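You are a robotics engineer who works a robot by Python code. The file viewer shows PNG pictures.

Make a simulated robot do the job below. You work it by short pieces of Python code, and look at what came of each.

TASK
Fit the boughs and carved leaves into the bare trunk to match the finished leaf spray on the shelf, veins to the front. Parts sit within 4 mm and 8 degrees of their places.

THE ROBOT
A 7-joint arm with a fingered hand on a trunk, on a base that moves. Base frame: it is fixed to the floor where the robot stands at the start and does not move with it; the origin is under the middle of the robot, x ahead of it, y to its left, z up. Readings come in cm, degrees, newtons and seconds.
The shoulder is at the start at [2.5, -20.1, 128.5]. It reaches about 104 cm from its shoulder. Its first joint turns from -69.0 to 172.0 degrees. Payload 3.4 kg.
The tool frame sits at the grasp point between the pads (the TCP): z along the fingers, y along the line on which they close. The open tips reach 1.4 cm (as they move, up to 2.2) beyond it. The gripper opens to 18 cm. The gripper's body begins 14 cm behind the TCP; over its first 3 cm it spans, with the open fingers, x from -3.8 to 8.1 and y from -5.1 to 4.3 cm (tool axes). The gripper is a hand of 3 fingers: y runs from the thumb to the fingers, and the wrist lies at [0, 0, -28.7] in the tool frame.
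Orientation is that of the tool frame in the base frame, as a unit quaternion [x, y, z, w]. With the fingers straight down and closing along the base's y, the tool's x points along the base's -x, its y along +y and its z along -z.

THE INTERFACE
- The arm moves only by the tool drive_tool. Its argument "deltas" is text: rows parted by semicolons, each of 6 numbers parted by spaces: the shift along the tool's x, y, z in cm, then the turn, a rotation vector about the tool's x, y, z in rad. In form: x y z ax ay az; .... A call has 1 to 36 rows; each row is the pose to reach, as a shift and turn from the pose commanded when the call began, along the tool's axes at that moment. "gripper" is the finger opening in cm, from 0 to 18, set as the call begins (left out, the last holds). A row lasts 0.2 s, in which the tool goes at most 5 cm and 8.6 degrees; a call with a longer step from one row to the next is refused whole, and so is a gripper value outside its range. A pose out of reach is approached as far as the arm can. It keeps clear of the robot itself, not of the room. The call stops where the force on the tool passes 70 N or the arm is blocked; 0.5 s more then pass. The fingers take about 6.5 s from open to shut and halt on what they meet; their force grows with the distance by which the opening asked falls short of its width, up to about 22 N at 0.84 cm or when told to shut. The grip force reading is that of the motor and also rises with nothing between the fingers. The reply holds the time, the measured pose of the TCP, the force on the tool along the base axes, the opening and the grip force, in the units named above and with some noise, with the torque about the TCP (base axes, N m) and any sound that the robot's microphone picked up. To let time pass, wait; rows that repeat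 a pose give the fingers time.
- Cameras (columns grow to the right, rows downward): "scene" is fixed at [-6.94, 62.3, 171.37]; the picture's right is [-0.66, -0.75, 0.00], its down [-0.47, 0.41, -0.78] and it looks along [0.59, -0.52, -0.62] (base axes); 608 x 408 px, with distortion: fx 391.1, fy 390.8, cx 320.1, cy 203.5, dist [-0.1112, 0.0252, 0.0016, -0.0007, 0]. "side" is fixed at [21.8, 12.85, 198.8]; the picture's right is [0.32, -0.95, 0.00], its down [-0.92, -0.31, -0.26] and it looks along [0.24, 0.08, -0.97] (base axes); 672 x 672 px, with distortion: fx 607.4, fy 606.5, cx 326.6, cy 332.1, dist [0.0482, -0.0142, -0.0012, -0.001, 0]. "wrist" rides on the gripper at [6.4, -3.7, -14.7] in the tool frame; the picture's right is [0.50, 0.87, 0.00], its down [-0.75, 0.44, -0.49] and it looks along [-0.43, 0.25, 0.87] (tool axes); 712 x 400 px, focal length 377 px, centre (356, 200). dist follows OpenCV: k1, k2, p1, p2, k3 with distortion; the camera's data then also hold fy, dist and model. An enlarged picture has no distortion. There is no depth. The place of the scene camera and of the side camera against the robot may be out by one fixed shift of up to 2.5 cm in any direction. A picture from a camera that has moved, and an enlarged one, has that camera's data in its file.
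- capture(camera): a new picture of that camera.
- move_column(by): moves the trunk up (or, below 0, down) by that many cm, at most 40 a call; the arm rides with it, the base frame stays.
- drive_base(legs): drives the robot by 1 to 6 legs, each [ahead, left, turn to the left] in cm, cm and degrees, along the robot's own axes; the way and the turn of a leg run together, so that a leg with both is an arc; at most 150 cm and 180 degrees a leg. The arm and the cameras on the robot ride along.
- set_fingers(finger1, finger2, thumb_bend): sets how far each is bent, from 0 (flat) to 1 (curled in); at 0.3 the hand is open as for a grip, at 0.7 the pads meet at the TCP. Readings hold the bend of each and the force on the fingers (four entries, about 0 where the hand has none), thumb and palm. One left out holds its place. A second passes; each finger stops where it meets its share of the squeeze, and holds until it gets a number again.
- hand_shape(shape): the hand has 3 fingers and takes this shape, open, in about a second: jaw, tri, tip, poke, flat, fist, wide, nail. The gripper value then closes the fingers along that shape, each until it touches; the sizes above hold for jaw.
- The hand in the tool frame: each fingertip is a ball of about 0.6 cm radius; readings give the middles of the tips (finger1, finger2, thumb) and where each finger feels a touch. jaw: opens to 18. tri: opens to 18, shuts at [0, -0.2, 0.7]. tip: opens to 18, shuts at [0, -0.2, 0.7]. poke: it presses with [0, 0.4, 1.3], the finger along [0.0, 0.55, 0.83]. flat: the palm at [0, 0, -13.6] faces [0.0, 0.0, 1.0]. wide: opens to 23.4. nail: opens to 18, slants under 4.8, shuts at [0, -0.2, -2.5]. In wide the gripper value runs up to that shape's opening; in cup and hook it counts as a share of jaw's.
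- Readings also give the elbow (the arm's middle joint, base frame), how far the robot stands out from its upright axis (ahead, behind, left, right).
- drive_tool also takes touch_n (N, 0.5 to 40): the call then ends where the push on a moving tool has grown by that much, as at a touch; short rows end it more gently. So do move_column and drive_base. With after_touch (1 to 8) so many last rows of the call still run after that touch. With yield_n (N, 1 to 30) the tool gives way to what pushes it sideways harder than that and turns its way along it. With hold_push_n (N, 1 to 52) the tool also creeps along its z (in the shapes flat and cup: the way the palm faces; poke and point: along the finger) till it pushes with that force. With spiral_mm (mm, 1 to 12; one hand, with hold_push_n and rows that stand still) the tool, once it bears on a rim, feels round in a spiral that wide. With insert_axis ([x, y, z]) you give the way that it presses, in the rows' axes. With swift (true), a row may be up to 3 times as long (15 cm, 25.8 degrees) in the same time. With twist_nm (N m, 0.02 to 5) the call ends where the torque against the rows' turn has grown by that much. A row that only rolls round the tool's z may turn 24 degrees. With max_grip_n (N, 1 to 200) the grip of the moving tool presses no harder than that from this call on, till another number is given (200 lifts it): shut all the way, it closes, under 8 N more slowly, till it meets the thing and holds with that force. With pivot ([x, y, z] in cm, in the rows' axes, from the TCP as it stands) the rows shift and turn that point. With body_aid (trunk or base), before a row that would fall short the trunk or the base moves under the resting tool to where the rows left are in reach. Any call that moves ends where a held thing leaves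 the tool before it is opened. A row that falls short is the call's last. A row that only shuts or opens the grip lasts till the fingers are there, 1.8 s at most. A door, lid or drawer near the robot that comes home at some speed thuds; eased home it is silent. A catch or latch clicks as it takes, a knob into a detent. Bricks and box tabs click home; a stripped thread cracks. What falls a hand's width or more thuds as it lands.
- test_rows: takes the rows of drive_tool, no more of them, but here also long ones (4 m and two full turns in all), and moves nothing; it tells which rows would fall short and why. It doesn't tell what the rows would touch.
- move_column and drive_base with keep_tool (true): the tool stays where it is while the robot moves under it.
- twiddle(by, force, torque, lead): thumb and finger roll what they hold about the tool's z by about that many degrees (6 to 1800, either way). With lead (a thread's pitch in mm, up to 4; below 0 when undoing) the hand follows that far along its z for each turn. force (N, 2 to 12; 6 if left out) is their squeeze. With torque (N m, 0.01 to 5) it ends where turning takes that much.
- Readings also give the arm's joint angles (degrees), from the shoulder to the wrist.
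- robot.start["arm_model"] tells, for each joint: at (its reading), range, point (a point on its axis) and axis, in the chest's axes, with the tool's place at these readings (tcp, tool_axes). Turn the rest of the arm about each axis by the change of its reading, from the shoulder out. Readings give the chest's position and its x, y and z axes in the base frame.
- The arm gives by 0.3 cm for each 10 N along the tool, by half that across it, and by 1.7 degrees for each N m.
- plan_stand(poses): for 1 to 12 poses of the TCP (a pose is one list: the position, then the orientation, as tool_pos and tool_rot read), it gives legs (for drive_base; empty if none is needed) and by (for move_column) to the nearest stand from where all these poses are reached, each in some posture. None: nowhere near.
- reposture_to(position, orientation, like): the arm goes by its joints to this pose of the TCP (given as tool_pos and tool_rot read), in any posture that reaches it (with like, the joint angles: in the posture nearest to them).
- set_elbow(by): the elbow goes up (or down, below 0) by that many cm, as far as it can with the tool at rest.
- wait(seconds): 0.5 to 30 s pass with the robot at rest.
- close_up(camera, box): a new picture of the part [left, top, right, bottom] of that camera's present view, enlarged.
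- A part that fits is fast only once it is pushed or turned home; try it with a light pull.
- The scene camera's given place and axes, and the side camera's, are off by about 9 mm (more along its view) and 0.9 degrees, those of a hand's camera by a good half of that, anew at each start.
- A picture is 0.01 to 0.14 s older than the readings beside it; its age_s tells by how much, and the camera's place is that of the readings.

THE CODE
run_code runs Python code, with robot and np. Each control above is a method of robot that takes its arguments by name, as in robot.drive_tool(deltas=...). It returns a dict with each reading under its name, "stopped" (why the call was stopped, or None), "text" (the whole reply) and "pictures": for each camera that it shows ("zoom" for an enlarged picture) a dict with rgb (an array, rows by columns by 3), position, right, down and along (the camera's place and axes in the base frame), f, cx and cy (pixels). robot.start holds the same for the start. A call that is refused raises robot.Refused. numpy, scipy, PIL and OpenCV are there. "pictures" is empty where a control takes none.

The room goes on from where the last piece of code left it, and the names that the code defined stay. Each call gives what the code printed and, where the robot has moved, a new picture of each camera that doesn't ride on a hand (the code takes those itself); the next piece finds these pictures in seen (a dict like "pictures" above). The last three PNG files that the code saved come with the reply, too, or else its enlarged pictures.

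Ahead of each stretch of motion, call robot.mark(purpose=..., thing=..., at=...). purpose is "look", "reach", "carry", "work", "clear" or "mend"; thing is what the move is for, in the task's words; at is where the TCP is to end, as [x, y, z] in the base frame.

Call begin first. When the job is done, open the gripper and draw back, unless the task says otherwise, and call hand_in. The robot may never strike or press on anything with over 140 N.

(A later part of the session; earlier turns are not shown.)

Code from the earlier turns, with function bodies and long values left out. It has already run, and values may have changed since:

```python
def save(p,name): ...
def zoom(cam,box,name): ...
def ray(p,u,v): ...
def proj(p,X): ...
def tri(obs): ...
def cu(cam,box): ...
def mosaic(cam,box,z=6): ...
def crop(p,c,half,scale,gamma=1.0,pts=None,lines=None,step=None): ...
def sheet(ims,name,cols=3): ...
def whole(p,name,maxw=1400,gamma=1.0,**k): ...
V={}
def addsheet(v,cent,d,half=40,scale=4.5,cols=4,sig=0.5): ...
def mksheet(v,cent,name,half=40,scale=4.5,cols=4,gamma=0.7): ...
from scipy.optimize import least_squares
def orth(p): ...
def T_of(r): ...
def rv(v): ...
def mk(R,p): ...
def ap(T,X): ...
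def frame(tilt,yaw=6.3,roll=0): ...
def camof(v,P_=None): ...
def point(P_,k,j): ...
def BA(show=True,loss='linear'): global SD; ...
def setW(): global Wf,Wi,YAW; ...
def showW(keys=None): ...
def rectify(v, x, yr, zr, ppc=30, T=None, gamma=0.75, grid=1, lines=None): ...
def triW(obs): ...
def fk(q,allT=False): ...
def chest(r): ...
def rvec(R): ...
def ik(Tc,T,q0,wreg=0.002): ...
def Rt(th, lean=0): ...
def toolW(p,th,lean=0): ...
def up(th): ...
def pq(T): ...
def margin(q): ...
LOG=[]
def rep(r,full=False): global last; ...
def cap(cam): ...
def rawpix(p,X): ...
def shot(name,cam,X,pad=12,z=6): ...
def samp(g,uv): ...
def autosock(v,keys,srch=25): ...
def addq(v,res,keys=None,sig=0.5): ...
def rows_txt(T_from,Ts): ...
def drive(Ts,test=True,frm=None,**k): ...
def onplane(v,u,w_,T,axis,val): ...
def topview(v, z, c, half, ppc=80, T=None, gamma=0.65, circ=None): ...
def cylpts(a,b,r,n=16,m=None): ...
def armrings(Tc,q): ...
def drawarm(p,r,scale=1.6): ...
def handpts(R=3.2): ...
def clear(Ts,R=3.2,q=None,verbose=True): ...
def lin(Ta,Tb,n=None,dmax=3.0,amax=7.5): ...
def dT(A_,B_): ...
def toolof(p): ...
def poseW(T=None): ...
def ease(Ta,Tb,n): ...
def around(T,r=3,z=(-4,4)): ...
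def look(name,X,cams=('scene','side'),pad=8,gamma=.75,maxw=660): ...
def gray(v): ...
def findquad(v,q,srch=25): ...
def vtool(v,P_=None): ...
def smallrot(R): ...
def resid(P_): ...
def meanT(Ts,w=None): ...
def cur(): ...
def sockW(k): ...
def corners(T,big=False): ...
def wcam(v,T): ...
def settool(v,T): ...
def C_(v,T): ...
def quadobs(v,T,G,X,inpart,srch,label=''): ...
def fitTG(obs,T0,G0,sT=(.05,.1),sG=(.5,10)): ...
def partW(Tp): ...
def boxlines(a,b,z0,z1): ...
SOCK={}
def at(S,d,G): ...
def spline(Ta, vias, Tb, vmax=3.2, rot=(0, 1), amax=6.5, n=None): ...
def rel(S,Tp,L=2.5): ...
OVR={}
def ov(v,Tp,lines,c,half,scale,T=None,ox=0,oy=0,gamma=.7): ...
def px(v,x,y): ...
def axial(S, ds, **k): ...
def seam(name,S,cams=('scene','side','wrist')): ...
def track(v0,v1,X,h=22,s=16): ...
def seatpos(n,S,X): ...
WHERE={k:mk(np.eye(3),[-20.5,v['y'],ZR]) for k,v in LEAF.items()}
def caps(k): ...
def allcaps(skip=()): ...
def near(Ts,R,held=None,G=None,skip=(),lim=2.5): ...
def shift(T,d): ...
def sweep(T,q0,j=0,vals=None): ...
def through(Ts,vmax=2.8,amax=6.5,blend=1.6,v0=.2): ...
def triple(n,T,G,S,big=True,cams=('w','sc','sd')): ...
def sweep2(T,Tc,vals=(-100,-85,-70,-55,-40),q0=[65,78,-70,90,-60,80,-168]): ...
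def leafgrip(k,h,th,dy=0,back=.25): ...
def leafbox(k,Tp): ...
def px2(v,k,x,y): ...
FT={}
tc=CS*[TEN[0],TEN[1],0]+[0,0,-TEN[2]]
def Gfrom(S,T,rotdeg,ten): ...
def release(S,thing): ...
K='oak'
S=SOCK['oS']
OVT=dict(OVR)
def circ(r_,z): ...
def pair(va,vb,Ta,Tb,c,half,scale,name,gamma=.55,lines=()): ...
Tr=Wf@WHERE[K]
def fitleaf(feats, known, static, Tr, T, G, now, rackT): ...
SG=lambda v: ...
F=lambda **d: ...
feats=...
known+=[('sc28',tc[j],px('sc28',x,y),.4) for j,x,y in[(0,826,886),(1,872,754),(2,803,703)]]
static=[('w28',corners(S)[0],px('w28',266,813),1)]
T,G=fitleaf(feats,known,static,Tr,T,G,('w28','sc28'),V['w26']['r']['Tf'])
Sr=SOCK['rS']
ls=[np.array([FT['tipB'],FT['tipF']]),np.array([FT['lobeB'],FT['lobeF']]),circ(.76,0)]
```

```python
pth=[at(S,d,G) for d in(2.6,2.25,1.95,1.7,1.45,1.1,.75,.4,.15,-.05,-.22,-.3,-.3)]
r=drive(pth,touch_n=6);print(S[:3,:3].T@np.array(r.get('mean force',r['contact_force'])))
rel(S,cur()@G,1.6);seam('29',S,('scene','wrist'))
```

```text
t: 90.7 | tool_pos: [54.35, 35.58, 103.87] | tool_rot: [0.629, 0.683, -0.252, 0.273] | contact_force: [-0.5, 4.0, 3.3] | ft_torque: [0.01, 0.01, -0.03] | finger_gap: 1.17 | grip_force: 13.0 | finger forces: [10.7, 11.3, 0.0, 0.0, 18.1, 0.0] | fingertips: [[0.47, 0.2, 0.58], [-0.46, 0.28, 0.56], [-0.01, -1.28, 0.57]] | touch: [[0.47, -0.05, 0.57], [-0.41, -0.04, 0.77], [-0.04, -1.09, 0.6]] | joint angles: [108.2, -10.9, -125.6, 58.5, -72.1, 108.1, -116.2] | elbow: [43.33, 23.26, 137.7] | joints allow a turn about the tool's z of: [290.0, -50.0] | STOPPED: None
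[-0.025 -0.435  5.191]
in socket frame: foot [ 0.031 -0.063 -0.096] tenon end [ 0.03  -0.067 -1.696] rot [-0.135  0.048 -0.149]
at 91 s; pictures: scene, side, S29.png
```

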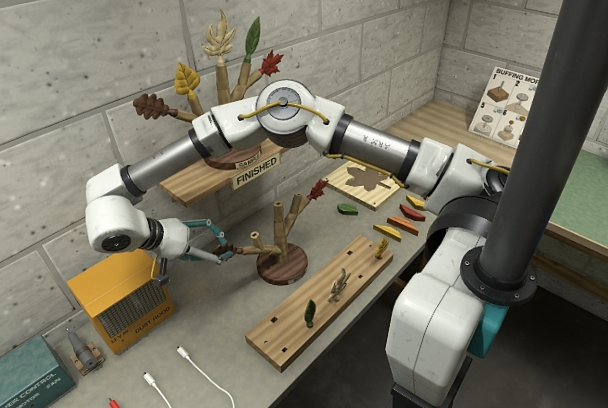

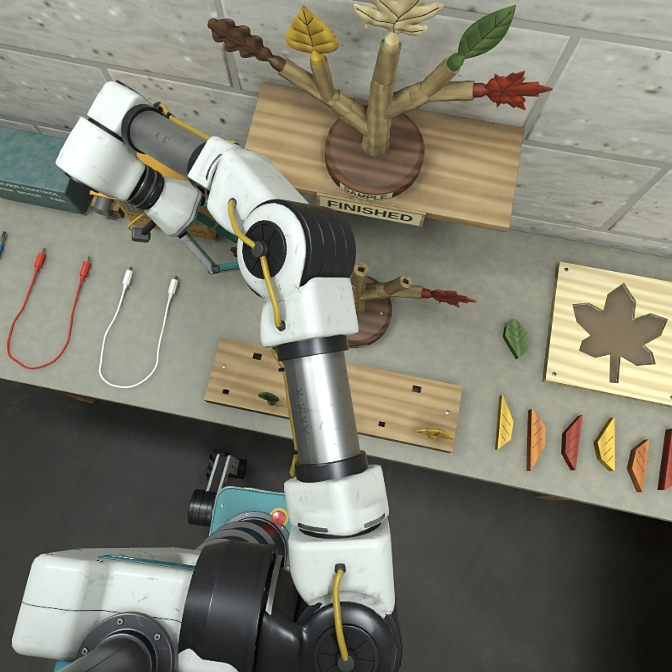

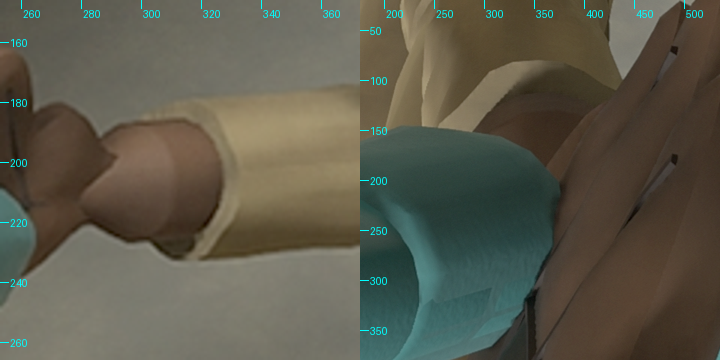

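```python
def release(S,thing,back=0):
    robot.mark(purpose='clear',thing=thing,at=[float(x) for x in ap(cur(),[0,0,-7])])
    T=cur();return drive([shift(T,S[:3,2]*.04),shift(T,S[:3,2]*.1),shift(T,S[:3,2]*.2+Wf[:3,0]*back)],gripper=4.8)
r=release(S,'brown oak leaf');WHERE[K]=Wi@S;print(poseW())
look('30',np.r_[leafbox(K,S)],('scene','wr'),pad=14)
for k,s,ths in(('grn','gS',(0,)),('yel','yS',(0,10,20)),('crm','tT',(0,-10))):
    for th in ths:
        Tg=leafgrip(k,4,th);Gx=np.linalg.inv(Tg)@Wf@WHERE[k];print(k,th)
        sweep(at(SOCK[s],0,Gx),[100,40,-100,85,-80,100,-125],2,[-130,-110,-90,-70])
```

```text
t: 93.6 | tool_pos: [54.4, 35.53, 103.89] | tool_rot: [0.629, 0.683, -0.252, 0.273] | contact_force: [0.2, 0.2, -0.2] | ft_torque: [-0.03, 0.0, -0.01] | finger_gap: 4.79 | grip_force: 0.0 | finger forces: [0.0, 0.1, 0.1, 0.0, 0.0, 0.1] | fingertips: [[2.62, 1.47, 0.68], [-2.61, 1.53, 0.71], [-0.02, -3.11, 0.7]] | joint angles: [108.2, -11.0, -125.6, 58.4, -72.2, 108.2, -116.2] | elbow: [43.33, 23.26, 137.7] | joints allow a turn about the tool's z of: [290.0, -50.0] | STOPPED: None
[  0.665  16.629 103.836] tilt 43.57 back 1.42 roll -1.48
grn 0
   [ 129.   69. -130.   97.  -55.   74. -157.] err 0.0 margin 15 elbow [ 31. -25. 137.] {'shelf': 11.0, 'sbase': 14.0, 'sample': 7.9}
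   [ 113.   71. -110.   96.  -61.   79. -154.] err 0.0 margin 18 elbow [ 31. -25. 134.] {'shelf': 11.0, 'sbase': 14.0, 'sample': 7.9}
   [  98.   71.  -90.   96.  -66.   84. -151.] err 0.0 margin 21 elbow [ 32. -25. 130.] {'shelf': 11.0, 'sbase': 14.0, 'sample': 8.0}
   [  82.   70.  -70.   95.  -71.   89. -149.] err 0.0 margin 23 elbow [ 32. -25. 127.] {'shelf': 11.0, 'sbase': 14.0, 'sample': 7.8}
yel 0
   [ 127.   21. -130.   92.  -61.   76. -122.] err 0.0 margin 17 elbow [ 43.   2. 148.] {'shelf': 10.2, 'sbase': 8.6, 'sample': 1.3}
   [ 113.   27. -110.   91.  -75.   90. -116.] err 0.0 margin 25 elbow [ 46.  -1. 141.] {'shelf': 10.2, 'sbase': 8.5, 'sample': 1.0}
   [  99.   29.  -90.   90.  -87.  103. -114.] err 0.0 margin 12 elbow [ 47.  -2. 134.] {'shelf': 10.2, 'sbase': 8.5, 'sample': 1.1}
   [  85.   27.  -70.   91. -100.  117. -115.] err 0.0 margin -2 elbow [ 48.  -1. 126.] {'shelf': 10.2, 'sbase': 8.5, 'sample': 1.1}
yel 10
   [ 125.   13. -130.   87.  -63.   84. -119.] err 0.0 margin 17 elbow [ 43.   7. 148.] {'shelf': 8.9, 'sbase': 9.8, 'sample': 1.1}
   [ 112.   20. -110.   86.  -78.   98. -114.] err 0.0 margin 17 elbow [ 47.   4. 141.] {'shelf': 8.9, 'sbase': 9.8, 'sample': 1.0}
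   [  98.   22.  -90.   86.  -92.  112. -113.] err 0.0 margin 3 elbow [ 48.   3. 133.] {'shelf': 8.9, 'sbase': 9.8, 'sample': 1.0}
   [  84.   20.  -70.   86. -107.  126. -115.] err 0.0 margin -11 elbow [ 48.   4. 125.] {'shelf': 8.9, 'sbase': 8.5, 'sample': 1.1}
yel 20
   [ 123.    6. -130.   82.  -65.   92. -118.] err 0.0 margin 17 elbow [ 44.  11. 147.] {'shelf': 7.3, 'sbase': 11.5, 'sample': 1.1}
   [ 110.   13. -110.   81.  -81.  106. -113.] err 0.0 margin 9 elbow [ 47.   8. 140.] {'shelf': 7.3, 'sbase': 11.5, 'sample': 1.3}
   [  96.   15.  -90.   81.  -97.  121. -113.] err 0.0 margin -6 elbow [ 48.   7. 132.] {'shelf': 7.3, 'sbase': 10.2, 'sample': 1.7}
   [  83.   14.  -70.   82. -115.  135. -118.] err 0.0 margin -20 elbow [ 48.   8. 124.] {'shelf': 7.3, 'sbase': 7.2, 'sample': 1.5}
crm 0
   [ 132.   44. -130.   98.  -61.   76. -135.] err 0.0 margin 17 elbow [ 38. -13. 146.] {'shelf': 15.2, 'sbase': 12.3, 'sample': 2.2}
   [ 118.   49. -110.   98.  -70.   87. -130.] err 0.0 margin 28 elbow [ 40. -15. 140.] {'shelf': 15.2, 'sbase': 12.3, 'sample': 1.8}
   [ 104.   50.  -90.   97.  -79.   96. -127.] err 0.0 margin 19 elbow [ 41. -15. 135.] {'shelf': 15.2, 'sbase': 12.3, 'sample': 1.6}
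   [  90.   48.  -70.   97.  -87.  107. -126.] err 0.0 margin 8 elbow [ 43. -14. 129.] {'shelf': 15.2, 'sbase': 12.3, 'sample': 1.5}
crm -10
   [ 131.   51. -130.  100.  -57.   72. -140.] err 0.0 margin 17 elbow [ 36. -17. 144.] {'shelf': 14.4, 'sbase': 11.6, 'sample': 2.7}
   [ 117.   55. -110.   99.  -66.   81. -135.] err 0.0 margin 34 elbow [ 38. -18. 139.] {'shelf': 14.4, 'sbase': 11.6, 'sample': 2.2}
   [ 103.   56.  -90.   98.  -73.   89. -132.] err 0.0 margin 26 elbow [ 39. -18. 134.] {'shelf': 14.4, 'sbase': 11.6, 'sample': 2.0}
   [  88.   54.  -70.   98.  -81.   98. -130.] err 0.0 margin 17 elbow [ 40. -17. 128.] {'shelf': 14.4, 'sbase': 11.6, 'sample': 1.8}
at 94 s; pictures: scene, side, L30.png
```

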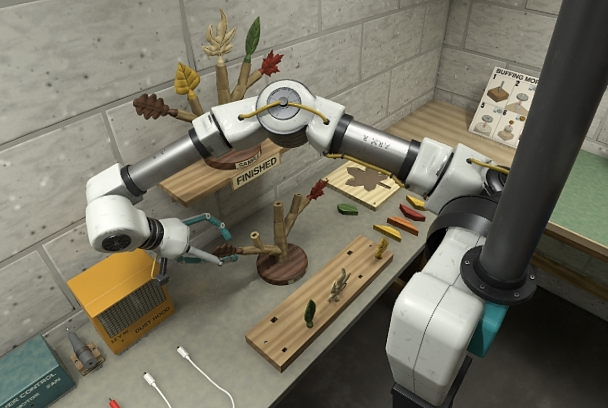

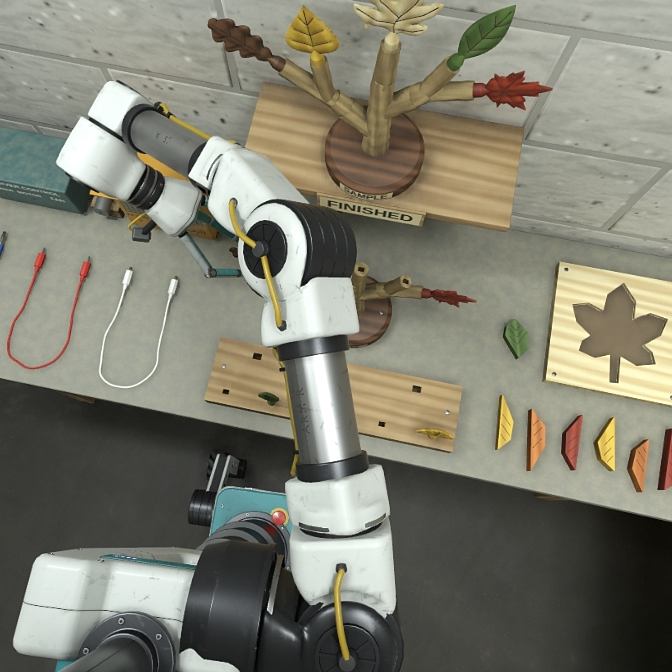

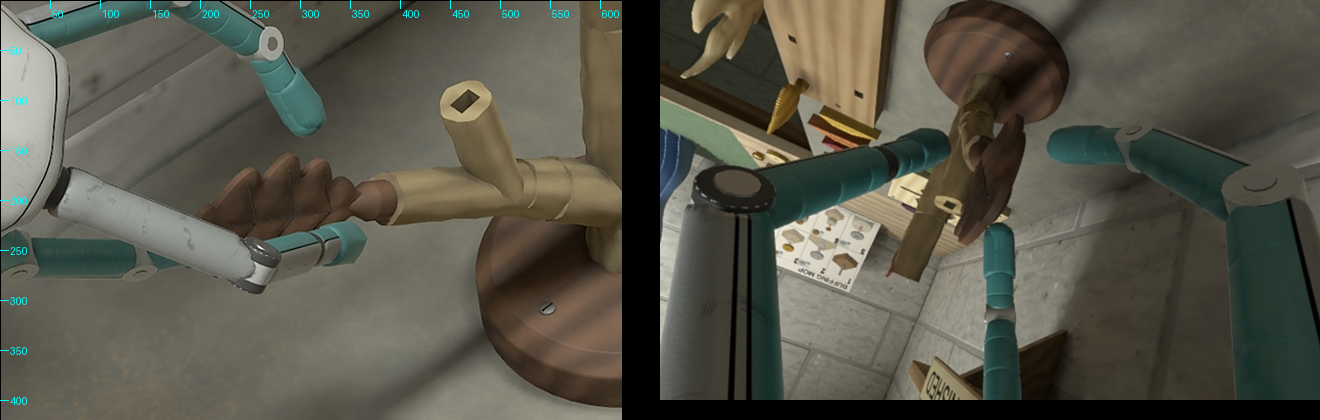

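```python
def leafgrip(k,h,th,dy=0,back=.3,lean=0):
    return toolW(WHERE[k][:3,3]+[back,dy,h]+0.6*Rt(th,lean)[:,2],th,lean)
K='grn';Tg=leafgrip(K,4.6,5,lean=3);Te=shift(Tg,Wf[:3,0]*.25);T=cur()
Tup=toolW(ap(Wi,T[:3,3])+8.8*up(10),36)
pth=through([T,Tup,toolW([-9,15.5,111],22),shift(Te,[0,0,10.5]),Te],vmax=2.6)
near(pth,3.05);clear(pth,3.05);print(robot.test_rows(deltas=rows_txt(cur(),pth))['text'])
```

```text
{('hand', 'oak'): (0.81, 3), ('hand', 'grn'): (1.03, 19), ('hand', 'crm'): (2.12, 19)}
{('hand', 'shelf'): (2.0, 2), ('hand', 'table'): (5.4, 19), ('hand', 'rack'): (3.3, 19), ('hand', 'hood'): (4.4, 0)} q [ 110.   22. -120.  126.  -90.   67.  -76.] err 0.00 margin 7
every row is in reach
fingertips at the last pose, as now bent (base frame): [[35.8, 30.3, 92.6], [36.4, 25.1, 93.0], [31.6, 27.2, 92.6]]
at 94 s; pictures: scene, side
```

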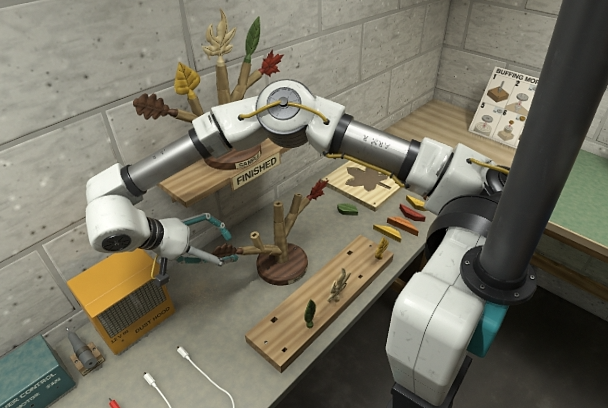

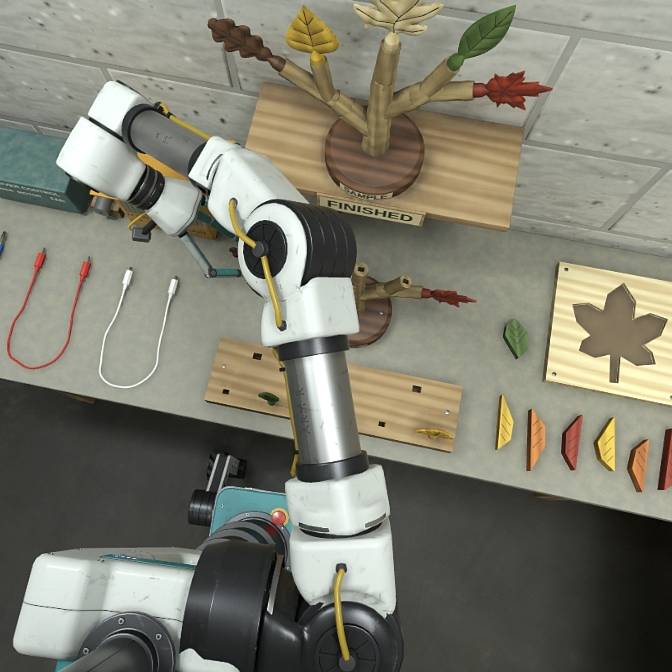

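```python
robot.mark(purpose='reach',thing='green leaf',at=[float(x) for x in Tg[:3,3]])
r=drive(pth);print(poseW(),'want',poseW(Tg))
assert r['stopped'] is None and np.linalg.norm(cur()[:3,3]-Te[:3,3])<.6
look('31',leafbox(K,Wf@WHERE[K]),('scene','side','wrist'),pad=14)
r=drive(lin(cur(),Tg,2)+[Tg]*7,gripper=0,max_grip_n=13);print(poseW())
look('32',leafbox(K,Wf@WHERE[K]),('scene','side','wrist'),pad=14)
```

```text
t: 98.6 | tool_pos: [34.44, 27.6, 93.52] | tool_rot: [0.664, 0.746, -0.01, 0.051] | contact_force: [0.0, -0.3, 0.0] | ft_torque: [-0.05, -0.05, -0.05] | finger_gap: 4.79 | grip_force: 0.1 | finger forces: [0.0, 0.0, 0.0, 0.0, 0.0, 0.0] | fingertips: [[2.62, 1.47, 0.68], [-2.61, 1.53, 0.71], [-0.02, -3.11, 0.7]] | joint angles: [109.1, 21.8, -118.6, 126.3, -90.4, 68.7, -74.9] | elbow: [46.69, 1.93, 138.33] | joints allow a turn about the tool's z of: [240.0, -90.0] | STOPPED: None
[-20.099  11.08   93.551] tilt 5.03 back -3.02 roll -0.21 want [-20.221  11.052  93.527] tilt 5.00 back -3.00 roll 0.00
t: 101.0 | tool_pos: [34.37, 27.65, 93.38] | tool_rot: [0.661, 0.749, -0.01, 0.049] | contact_force: [-0.3, -0.9, -0.3] | mean force: [-0.14, -0.07, 0.02] | ft_torque: [0.02, 0.01, -0.04] | finger_gap: 0.86 | grip_force: 13.2 | finger forces: [9.5, 10.3, 0.0, 0.0, 16.2, 0.0] | fingertips: [[0.4, 0.5, 0.56], [-0.28, 0.53, 0.59], [0.03, -0.98, 0.67]] | touch: [[0.32, 0.24, 0.4], [-0.24, 0.21, 0.44], [0.06, -0.7, 0.71]] | joint angles: [109.1, 22.0, -118.7, 126.5, -90.5, 68.6, -75.3] | elbow: [46.99, 2.0, 138.6] | joints allow a turn about the tool's z of: [240.0, -90.0] | STOPPED: None
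[-20.164  11.125  93.466] tilt 4.95 back -2.89 roll 0.27
at 101 s; pictures: scene, side, L31.png, L32.png
```

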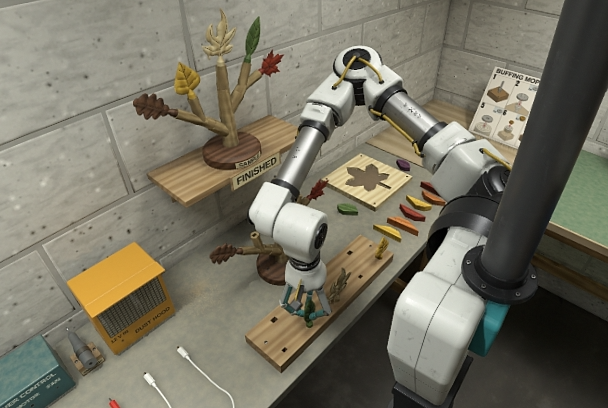

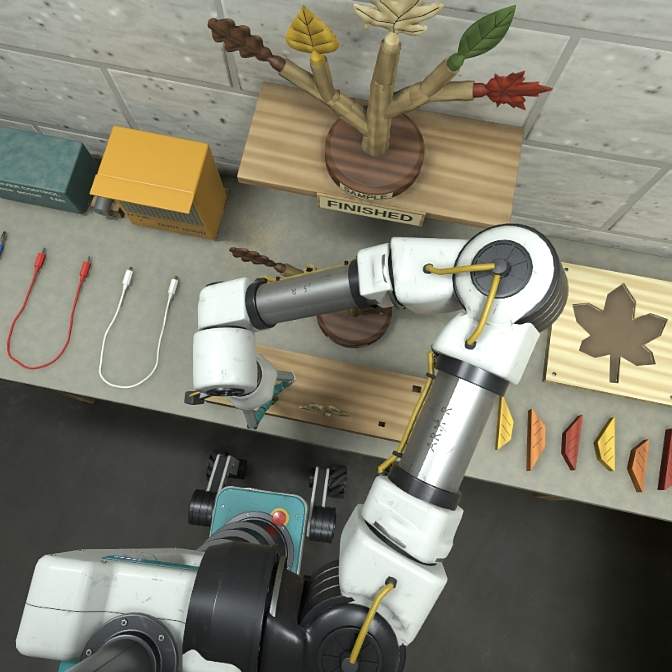

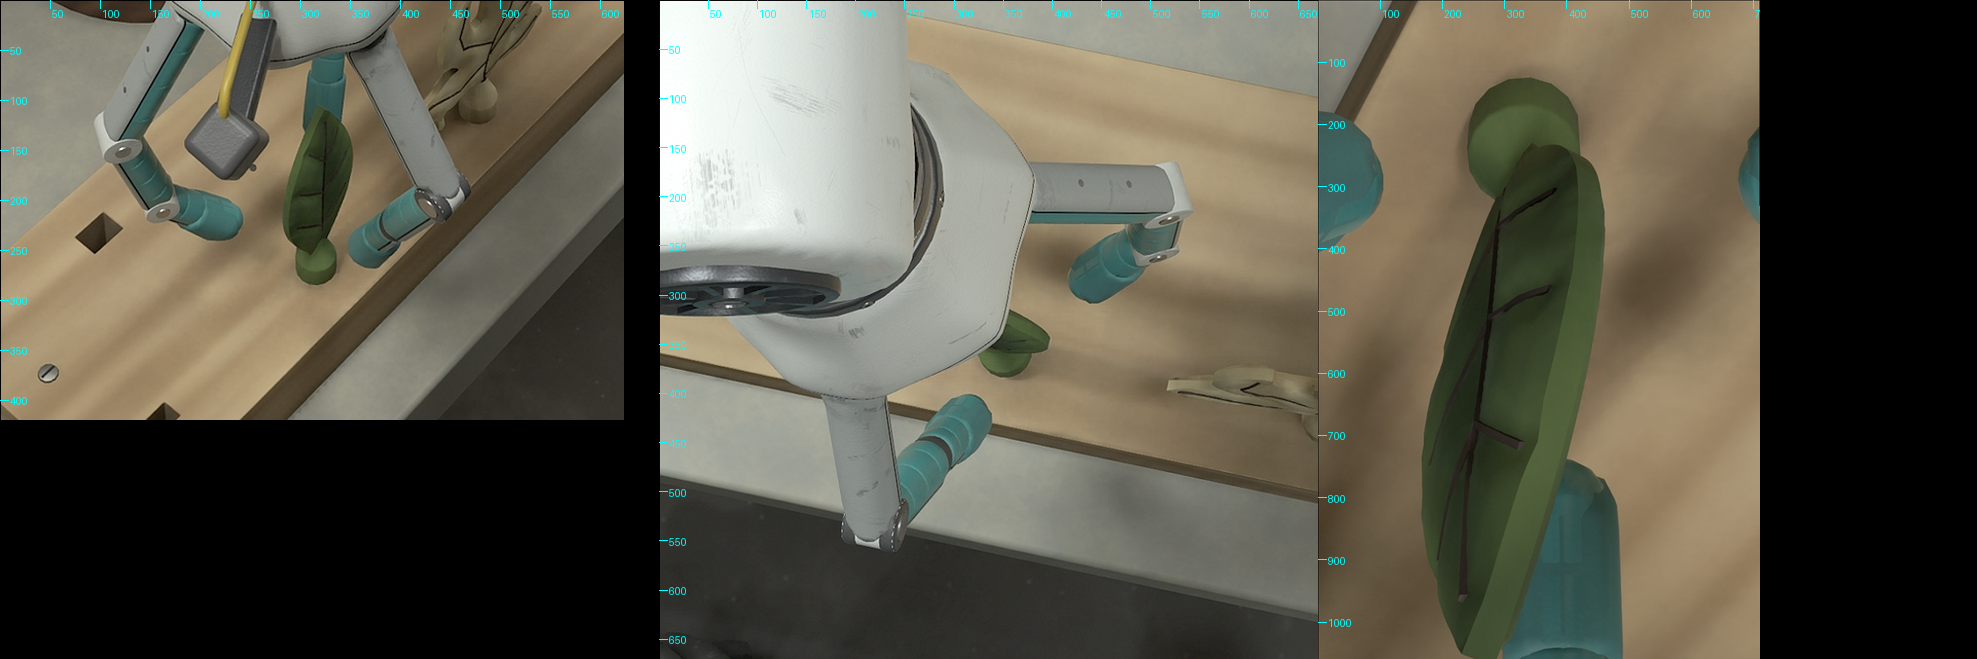

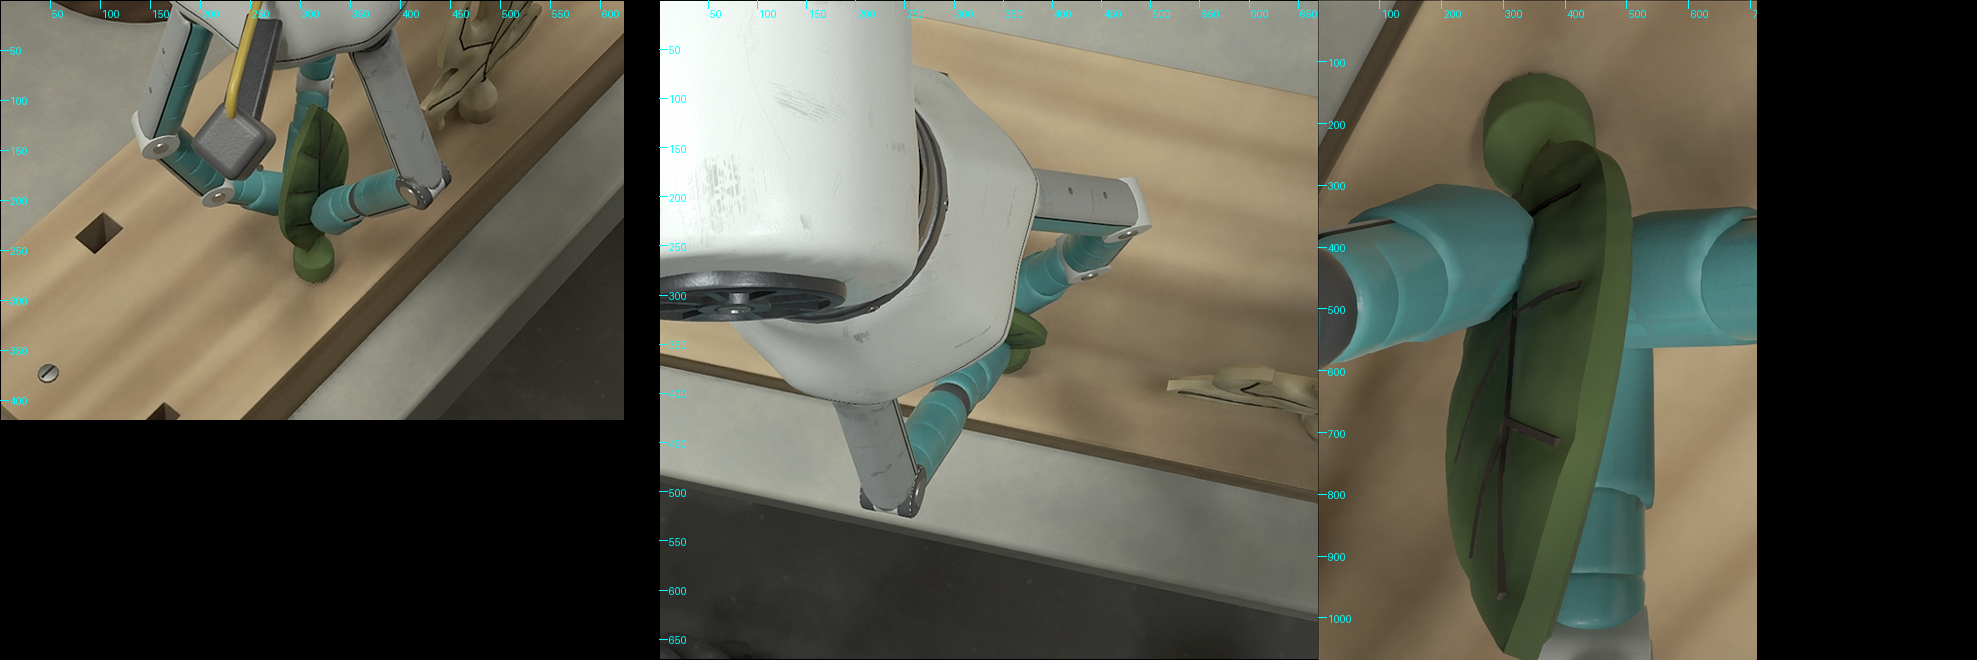

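```python
def near(Ts,R,held=None,G=None,skip=(),lim=2.5):
    best={};CP=allcaps(tuple(skip)+(held,));Rs=np.broadcast_to(R,len(Ts));prev=cur();
    if held: HP=ap(G,np.concatenate([np.concatenate(cylpts(np.array(a,float),np.array(b,float),r_,8,6)) for a,b,r_ in caps(held)+[([0,0,0],[0,0,-1.7],.55)]]))
    for i,T in enumerate(Ts):
        H=handpts(Rs[i])
        for Tx in (lin(prev,T,3) if i else [T]):
            for nm,X in[('hand',H)]+([('part',HP)] if held else []):
                X=ap(Wi@Tx,X)
                for k,a,b,r_ in CP:
                    t=np.clip((X-a)@(b-a)/((b-a)@(b-a)),0,1);d=np.linalg.norm(X-a-t[:,None]*(b-a),axis=1).min()-r_
                    if d<best.get((nm,k),(lim,))[0]:best[(nm,k)]=(round(float(d),2),i)
        prev=T
    print(len(Ts),best);return min([v[0] for v in best.values()]+[lim])
T=cur();G=np.linalg.inv(T)@Wf@shift(WHERE[K],[.08,0,.05]);S=SOCK['gS'];Tpre=at(S,2.8,G);print(poseW(Tpre))
lift=[shift(T,[0,0,z]) for z in(.3,.9,1.8)]
pth=lift+through([lift[-1],shift(T,[0,0,8]),toolW([-13,4,111],-3,3),shift(at(S,5,G),Wf[:3,0]*-7),shift(at(S,5.3,G),Wf[:3,0]*-.5),Tpre],vmax=2.7,v0=.5)
assert near(pth,1.1,K,G)>.4;q=clear(pth+[at(S,0,G)],1.1)
robot.mark(purpose='carry',thing='green leaf',at=[float(x) for x in at(S,0,G)[:3,3]])
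r=drive(pth);print(poseW(),'want',poseW(Tpre));rel(S,cur()@G,1.6)
look('33',np.r_[leafbox(K,cur()@G),[S[:3,3]]],('scene','side','wrist'),pad=20)
triple('33',cur(),G,S,False);OVT=dict(OVR)
Tr=Wf@WHERE[K];T=cur()
def pairs(a,b,Tr,Tp,name,hw=480,cw=[0,0,5.8],cs=[0,0,4.8]):
    ims=[];ox=0
    for v,Tq in(('w'+a,Tr),('w'+b,Tp),('sc'+a,Tr),('sc'+b,Tp)):
        if v[0]=='w':
            Tt=V[v]['r']['Tf'];settool(v,Tt);c=proj(camof(v),ap(Tq,cw));half=(250,hw);s=1
        else: c=proj(camof(v),ap(Tq,cs));half=(60,hw//4);s=4
        OVR[v]=(int(round(c[0]-half[0])),int(round(c[1]-half[1])),s,ox,0);ox+=500
        ims.append(crop(V[v],c,half,s,.55,lines=[proj(camof(v),ap(Tq,circ(.76,0)))]))
    sheet(ims,name,4)
pairs('31','33',Tr,T@G,'a2.png')
```

```text
[  0.26  -10.679 113.444] tilt -19.47 back -2.89 roll 0.27
23 {('hand', 'crm'): (2.38, 0), ('part', 'bL'): (0.57, 22)}
{('hand', 'shelf'): (3.0, 23), ('hand', 'sign'): (3.1, 23), ('hand', 'sbase'): (3.6, 23), ('hand', 'table'): (5.7, 0), ('hand', 'rack'): (3.5, 0)} q [ 113.   70. -106.   99.  -67.   80. -148.] err 0.00 margin 17
t: 106.1 | tool_pos: [57.31, 8.22, 113.41] | tool_rot: [0.656, 0.735, 0.13, -0.109] | contact_force: [0.9, 0.0, -0.5] | ft_torque: [0.03, -0.03, 0.01] | finger_gap: 0.91 | grip_force: 12.9 | finger forces: [10.3, 10.7, 0.1, 0.0, 18.4, 0.1] | fingertips: [[0.47, 0.33, 0.54], [-0.29, 0.31, 0.53], [-0.04, -1.25, 0.7]] | touch: [[0.45, -0.13, 0.67], [-0.25, 0.02, 0.49], [-0.03, -0.82, 0.7]] | joint angles: [118.9, 70.1, -109.2, 98.3, -65.2, 83.0, -148.3] | elbow: [31.11, -24.96, 135.07] | joints allow a turn about the tool's z of: [320.0, -20.0] | STOPPED: None
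[  0.283 -10.856 113.433] tilt -19.40 back -2.95 roll 0.18 want [  0.26  -10.679 113.444] tilt -19.47 back -2.89 roll 0.27
in socket frame: foot [ 0.029 -0.172  2.863] tenon end [ 0.031 -0.174  1.263] rot [-0.069 -0.073 -0.09 ]
at 106 s; pictures: scene, side, L33.png, a1.png, a2.png
```

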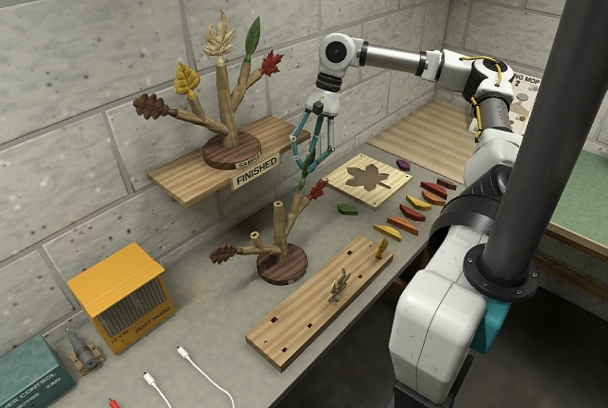

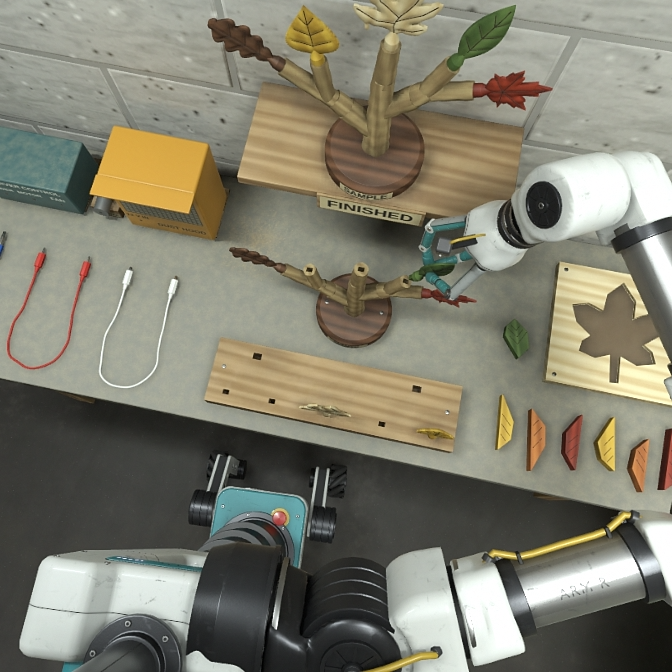

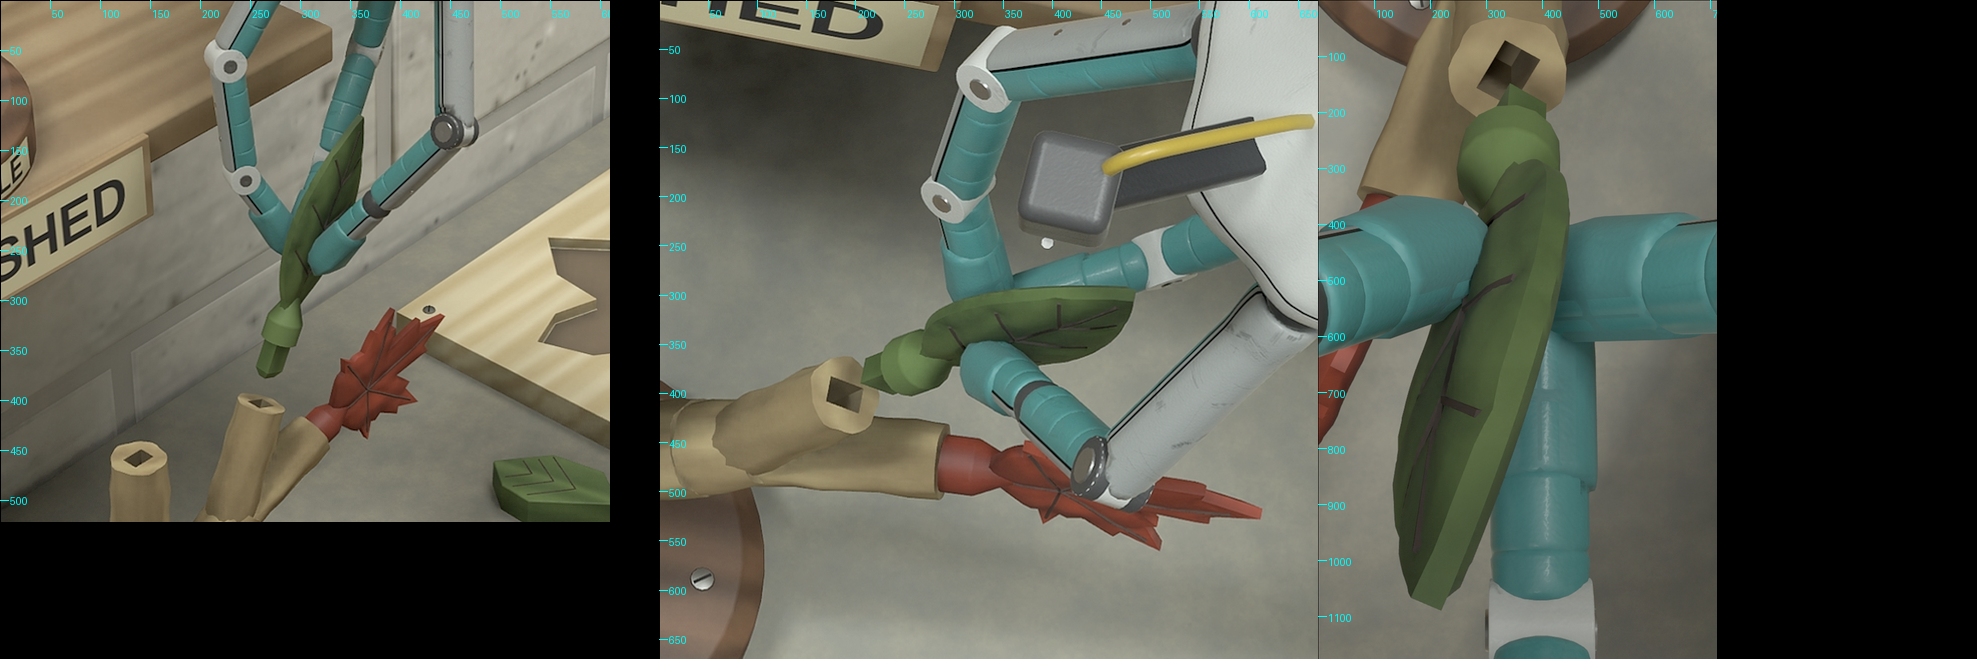

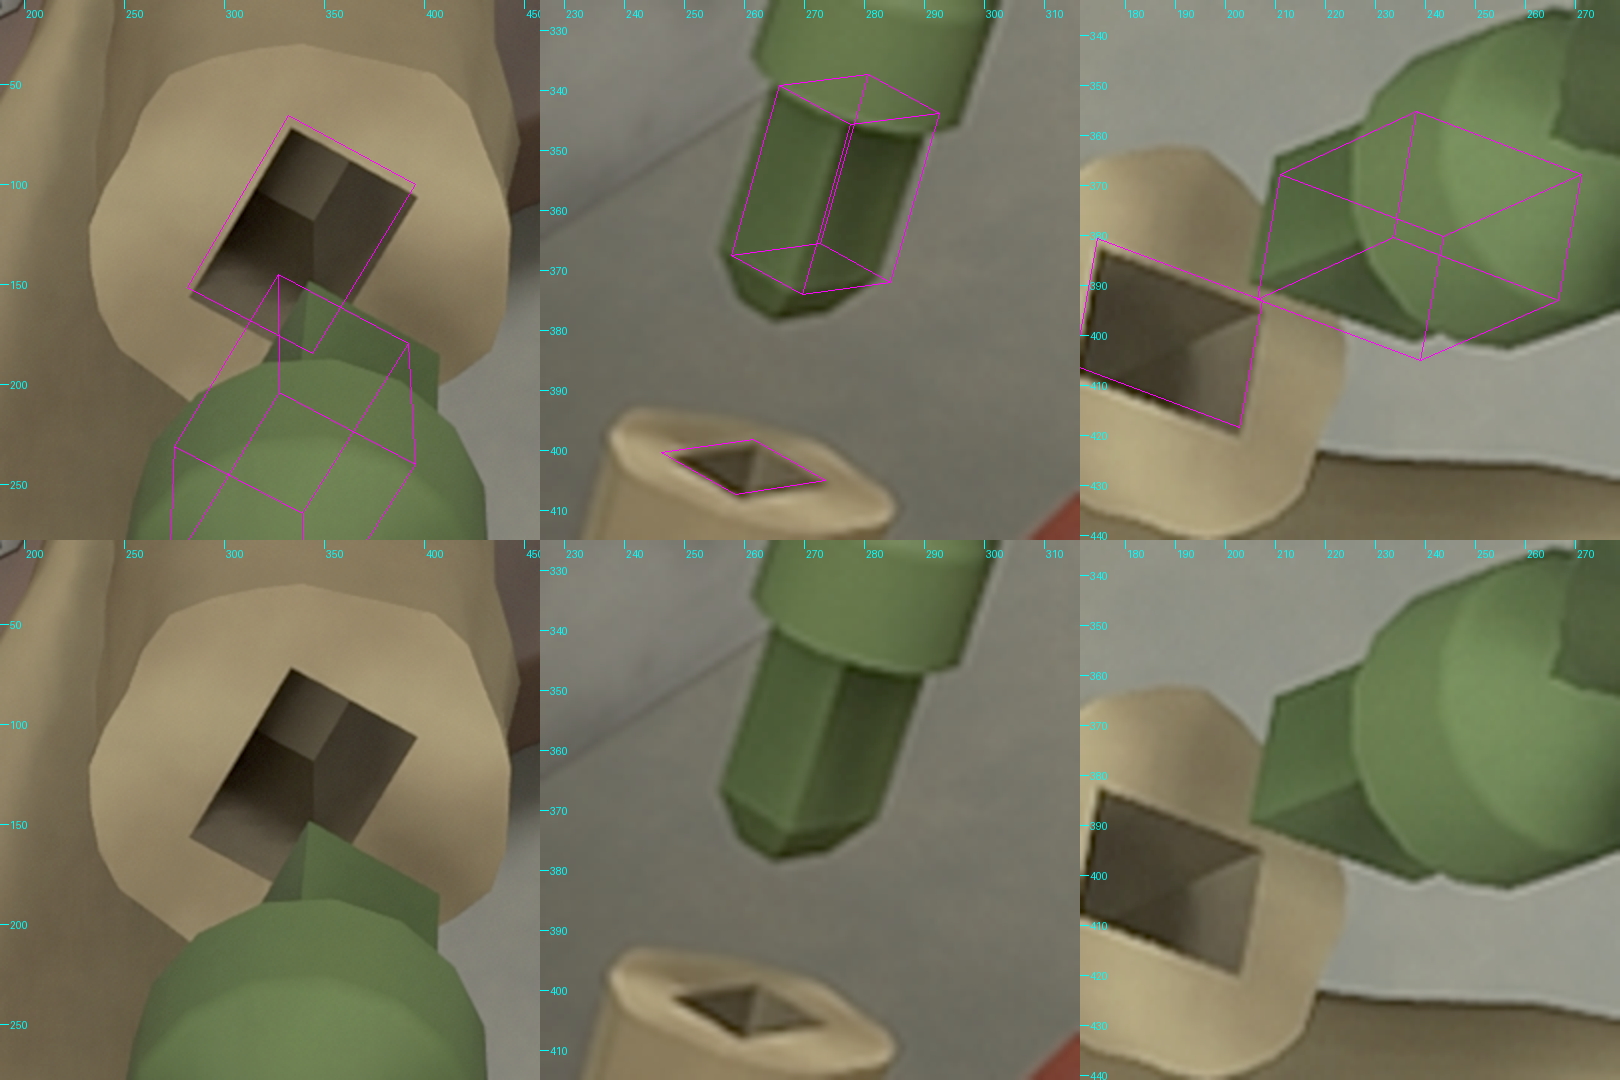

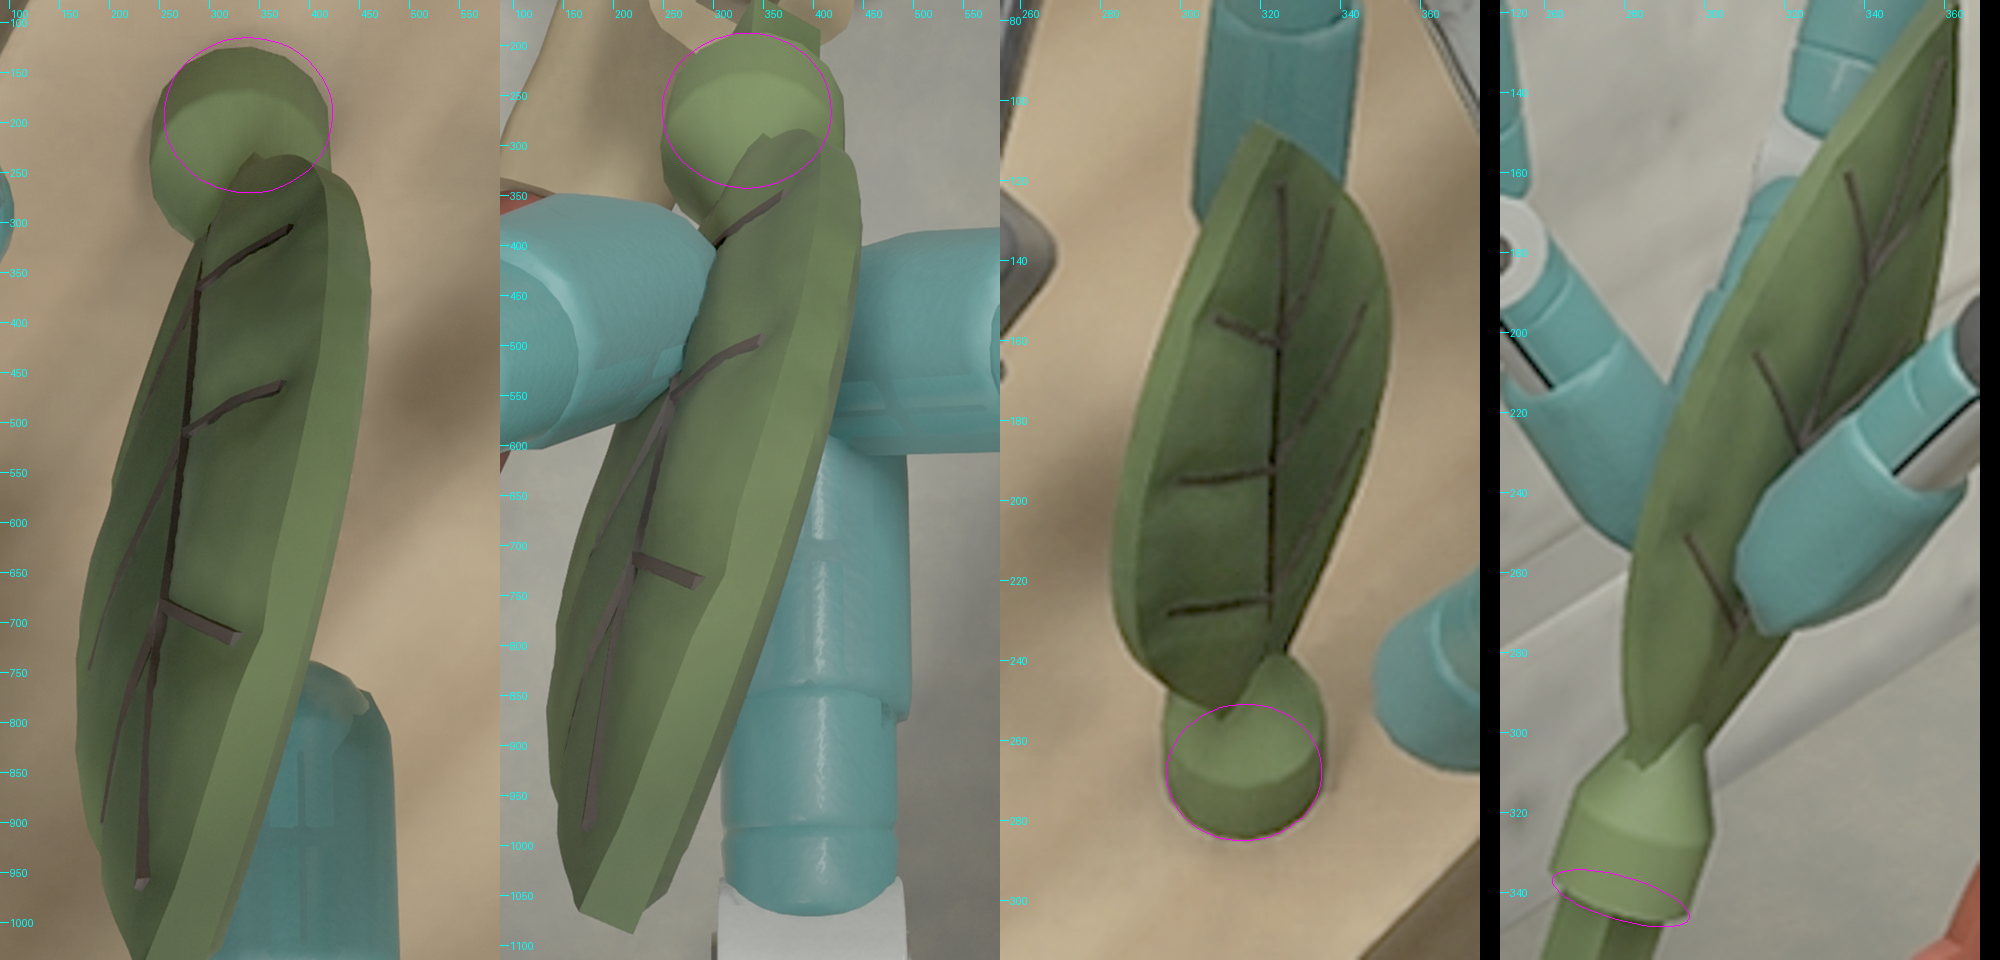

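```python
def resock(k,views,srch=6):
    S=SOCK[k];o=[]
    for v in views:
        q,sc=findquad(v,proj(camof(v),corners(S)),srch);o.append((camof(v),*q.mean(0)));print(v,'score %.2f'%sc,end=' ')
    X,e=tri(o);print('socket moved',S[:3,:3].T@(X-S[:3,3]),e);SOCK[k]=mk(S[:3,:3],X);return SOCK[k]
S=resock('gS',('sc33','sd33'))
feats=dict(top=F(w31=(142,884),sc31=(1281,186),w33=(588,826),sc33=(1944,58)),lu=F(w31=(237,638),sc31=(1216,319),w33=(698,582),sc33=(1848,173)),lm=F(w31=(283,386),sc31=(1178,482),w33=(762,340),sc33=(1756,353)),
 ll=F(w31=(291,229),sc31=(1168,613),w33=(781,197),sc33=(1686,536)),ju=F(w31=(163,607),sc31=(1280,344),w33=(634,560),sc33=(1869,275)))
known=[('w31',np.zeros(3),px('w31',243,123),2)]
OVR.update(OVT)
def KT(**d): return [(v,tc[j],px(v,*q),.8 if v[0]=='w' else .4) for v,dd in d.items() for j,q in dd.items()]
known+=KT(w33={0:(309,821),3:(440,894)},sc33={3:(719,793),0:(791,832),1:(877,821)},sd33={3:(1276,696),0:(1250,823),1:(1415,883)})
static=[('w33',corners(S)[j],px('w33',*q),.8) for j,q in{0:(291,667),3:(418,737),1:(189,836)}.items()]
T,G=fitleaf(feats,known,static,Tr,T,G,('w33','sc33','sd33'),V['w31']['r']['Tf']);D=rel(S,T@G,1.6);print(poseW(at(S,0,G)))
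clear([at(S,2,G),at(S,0,G)],1.1);near([at(S,0,G)],3.05,skip=(K,))
```

```text
sc33 score 0.84 sd33 score 0.93 socket moved [-0.041 -0.031 -0.024] [0.0, 0.0]
rms 0.58 max 1.8 at 41 dT [-0.064  0.022 -0.014  0.004  0.063  0.044] sdG [0.012 0.018 0.043] [0.11  0.074 0.361]
{'top': [-0.65, 0.05, 10.01], 'lu': [-0.51, 0.84, 8.68], 'lm': [-0.46, 1.33, 6.66], 'll': [-0.37, 1.35, 4.54], 'ju': [-0.6, 0.05, 7.56]}
in socket frame: foot [ 0.08  -0.073  2.888] tenon end [ 0.166 -0.09   1.291] rot [-0.655 -3.072  0.666]
[  0.41   -9.623 110.78 ] tilt -20.05 back 0.24 roll -0.21
{('hand', 'shelf'): (2.5, 1), ('hand', 'sign'): (2.5, 1), ('hand', 'sbase'): (3.1, 1)} q [ 115.   68. -110.   96.  -64.   82. -150.] err 0.00 margin 22
1 {('hand', 'red'): (2.11, 0)}
at 106 s; pictures: none, as the robot has not moved
```

```python
LOG[-1]['Tf']=T
def insert(S,G):
    pth=lin(cur(),at(S,2.3,G),2)+[at(S,d,G) for d in(2.0,1.72,1.45,1.1,.75,.4,.15,-.05,-.22,-.32,-.32)]
    r=drive(pth,touch_n=6);print(S[:3,:3].T@np.array(r.get('mean force',r['contact_force'])));rel(S,cur()@G,1.6);return r
r=insert(S,G);seam('34',S)
```

```text
t: 108.8 | tool_pos: [57.36, 9.44, 110.59] | tool_rot: [0.656, 0.734, 0.115, -0.132] | contact_force: [0.2, -3.1, 4.7] | ft_torque: [-0.01, 0.06, 0.03] | finger_gap: 0.96 | grip_force: 12.9 | finger forces: [10.5, 11.4, 0.1, 0.0, 19.6, 0.1] | fingertips: [[0.47, 0.33, 0.54], [-0.29, 0.31, 0.53], [-0.04, -1.25, 0.7]] | touch: [[0.41, -0.03, 0.66], [-0.23, -0.03, 0.46], [0.04, -0.94, 0.72]] | joint angles: [114.9, 68.0, -109.7, 96.8, -64.1, 81.3, -149.0] | elbow: [32.37, -24.1, 134.39] | joints allow a turn about the tool's z of: [330.0, -20.0] | STOPPED: None
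[-0.167 -0.881  5.562]
in socket frame: foot [ 0.035 -0.024 -0.159] tenon end [ 0.038 -0.023 -1.759] rot [ 0.058 -0.092 -0.094]
at 109 s; pictures: scene, side, S34.png
```

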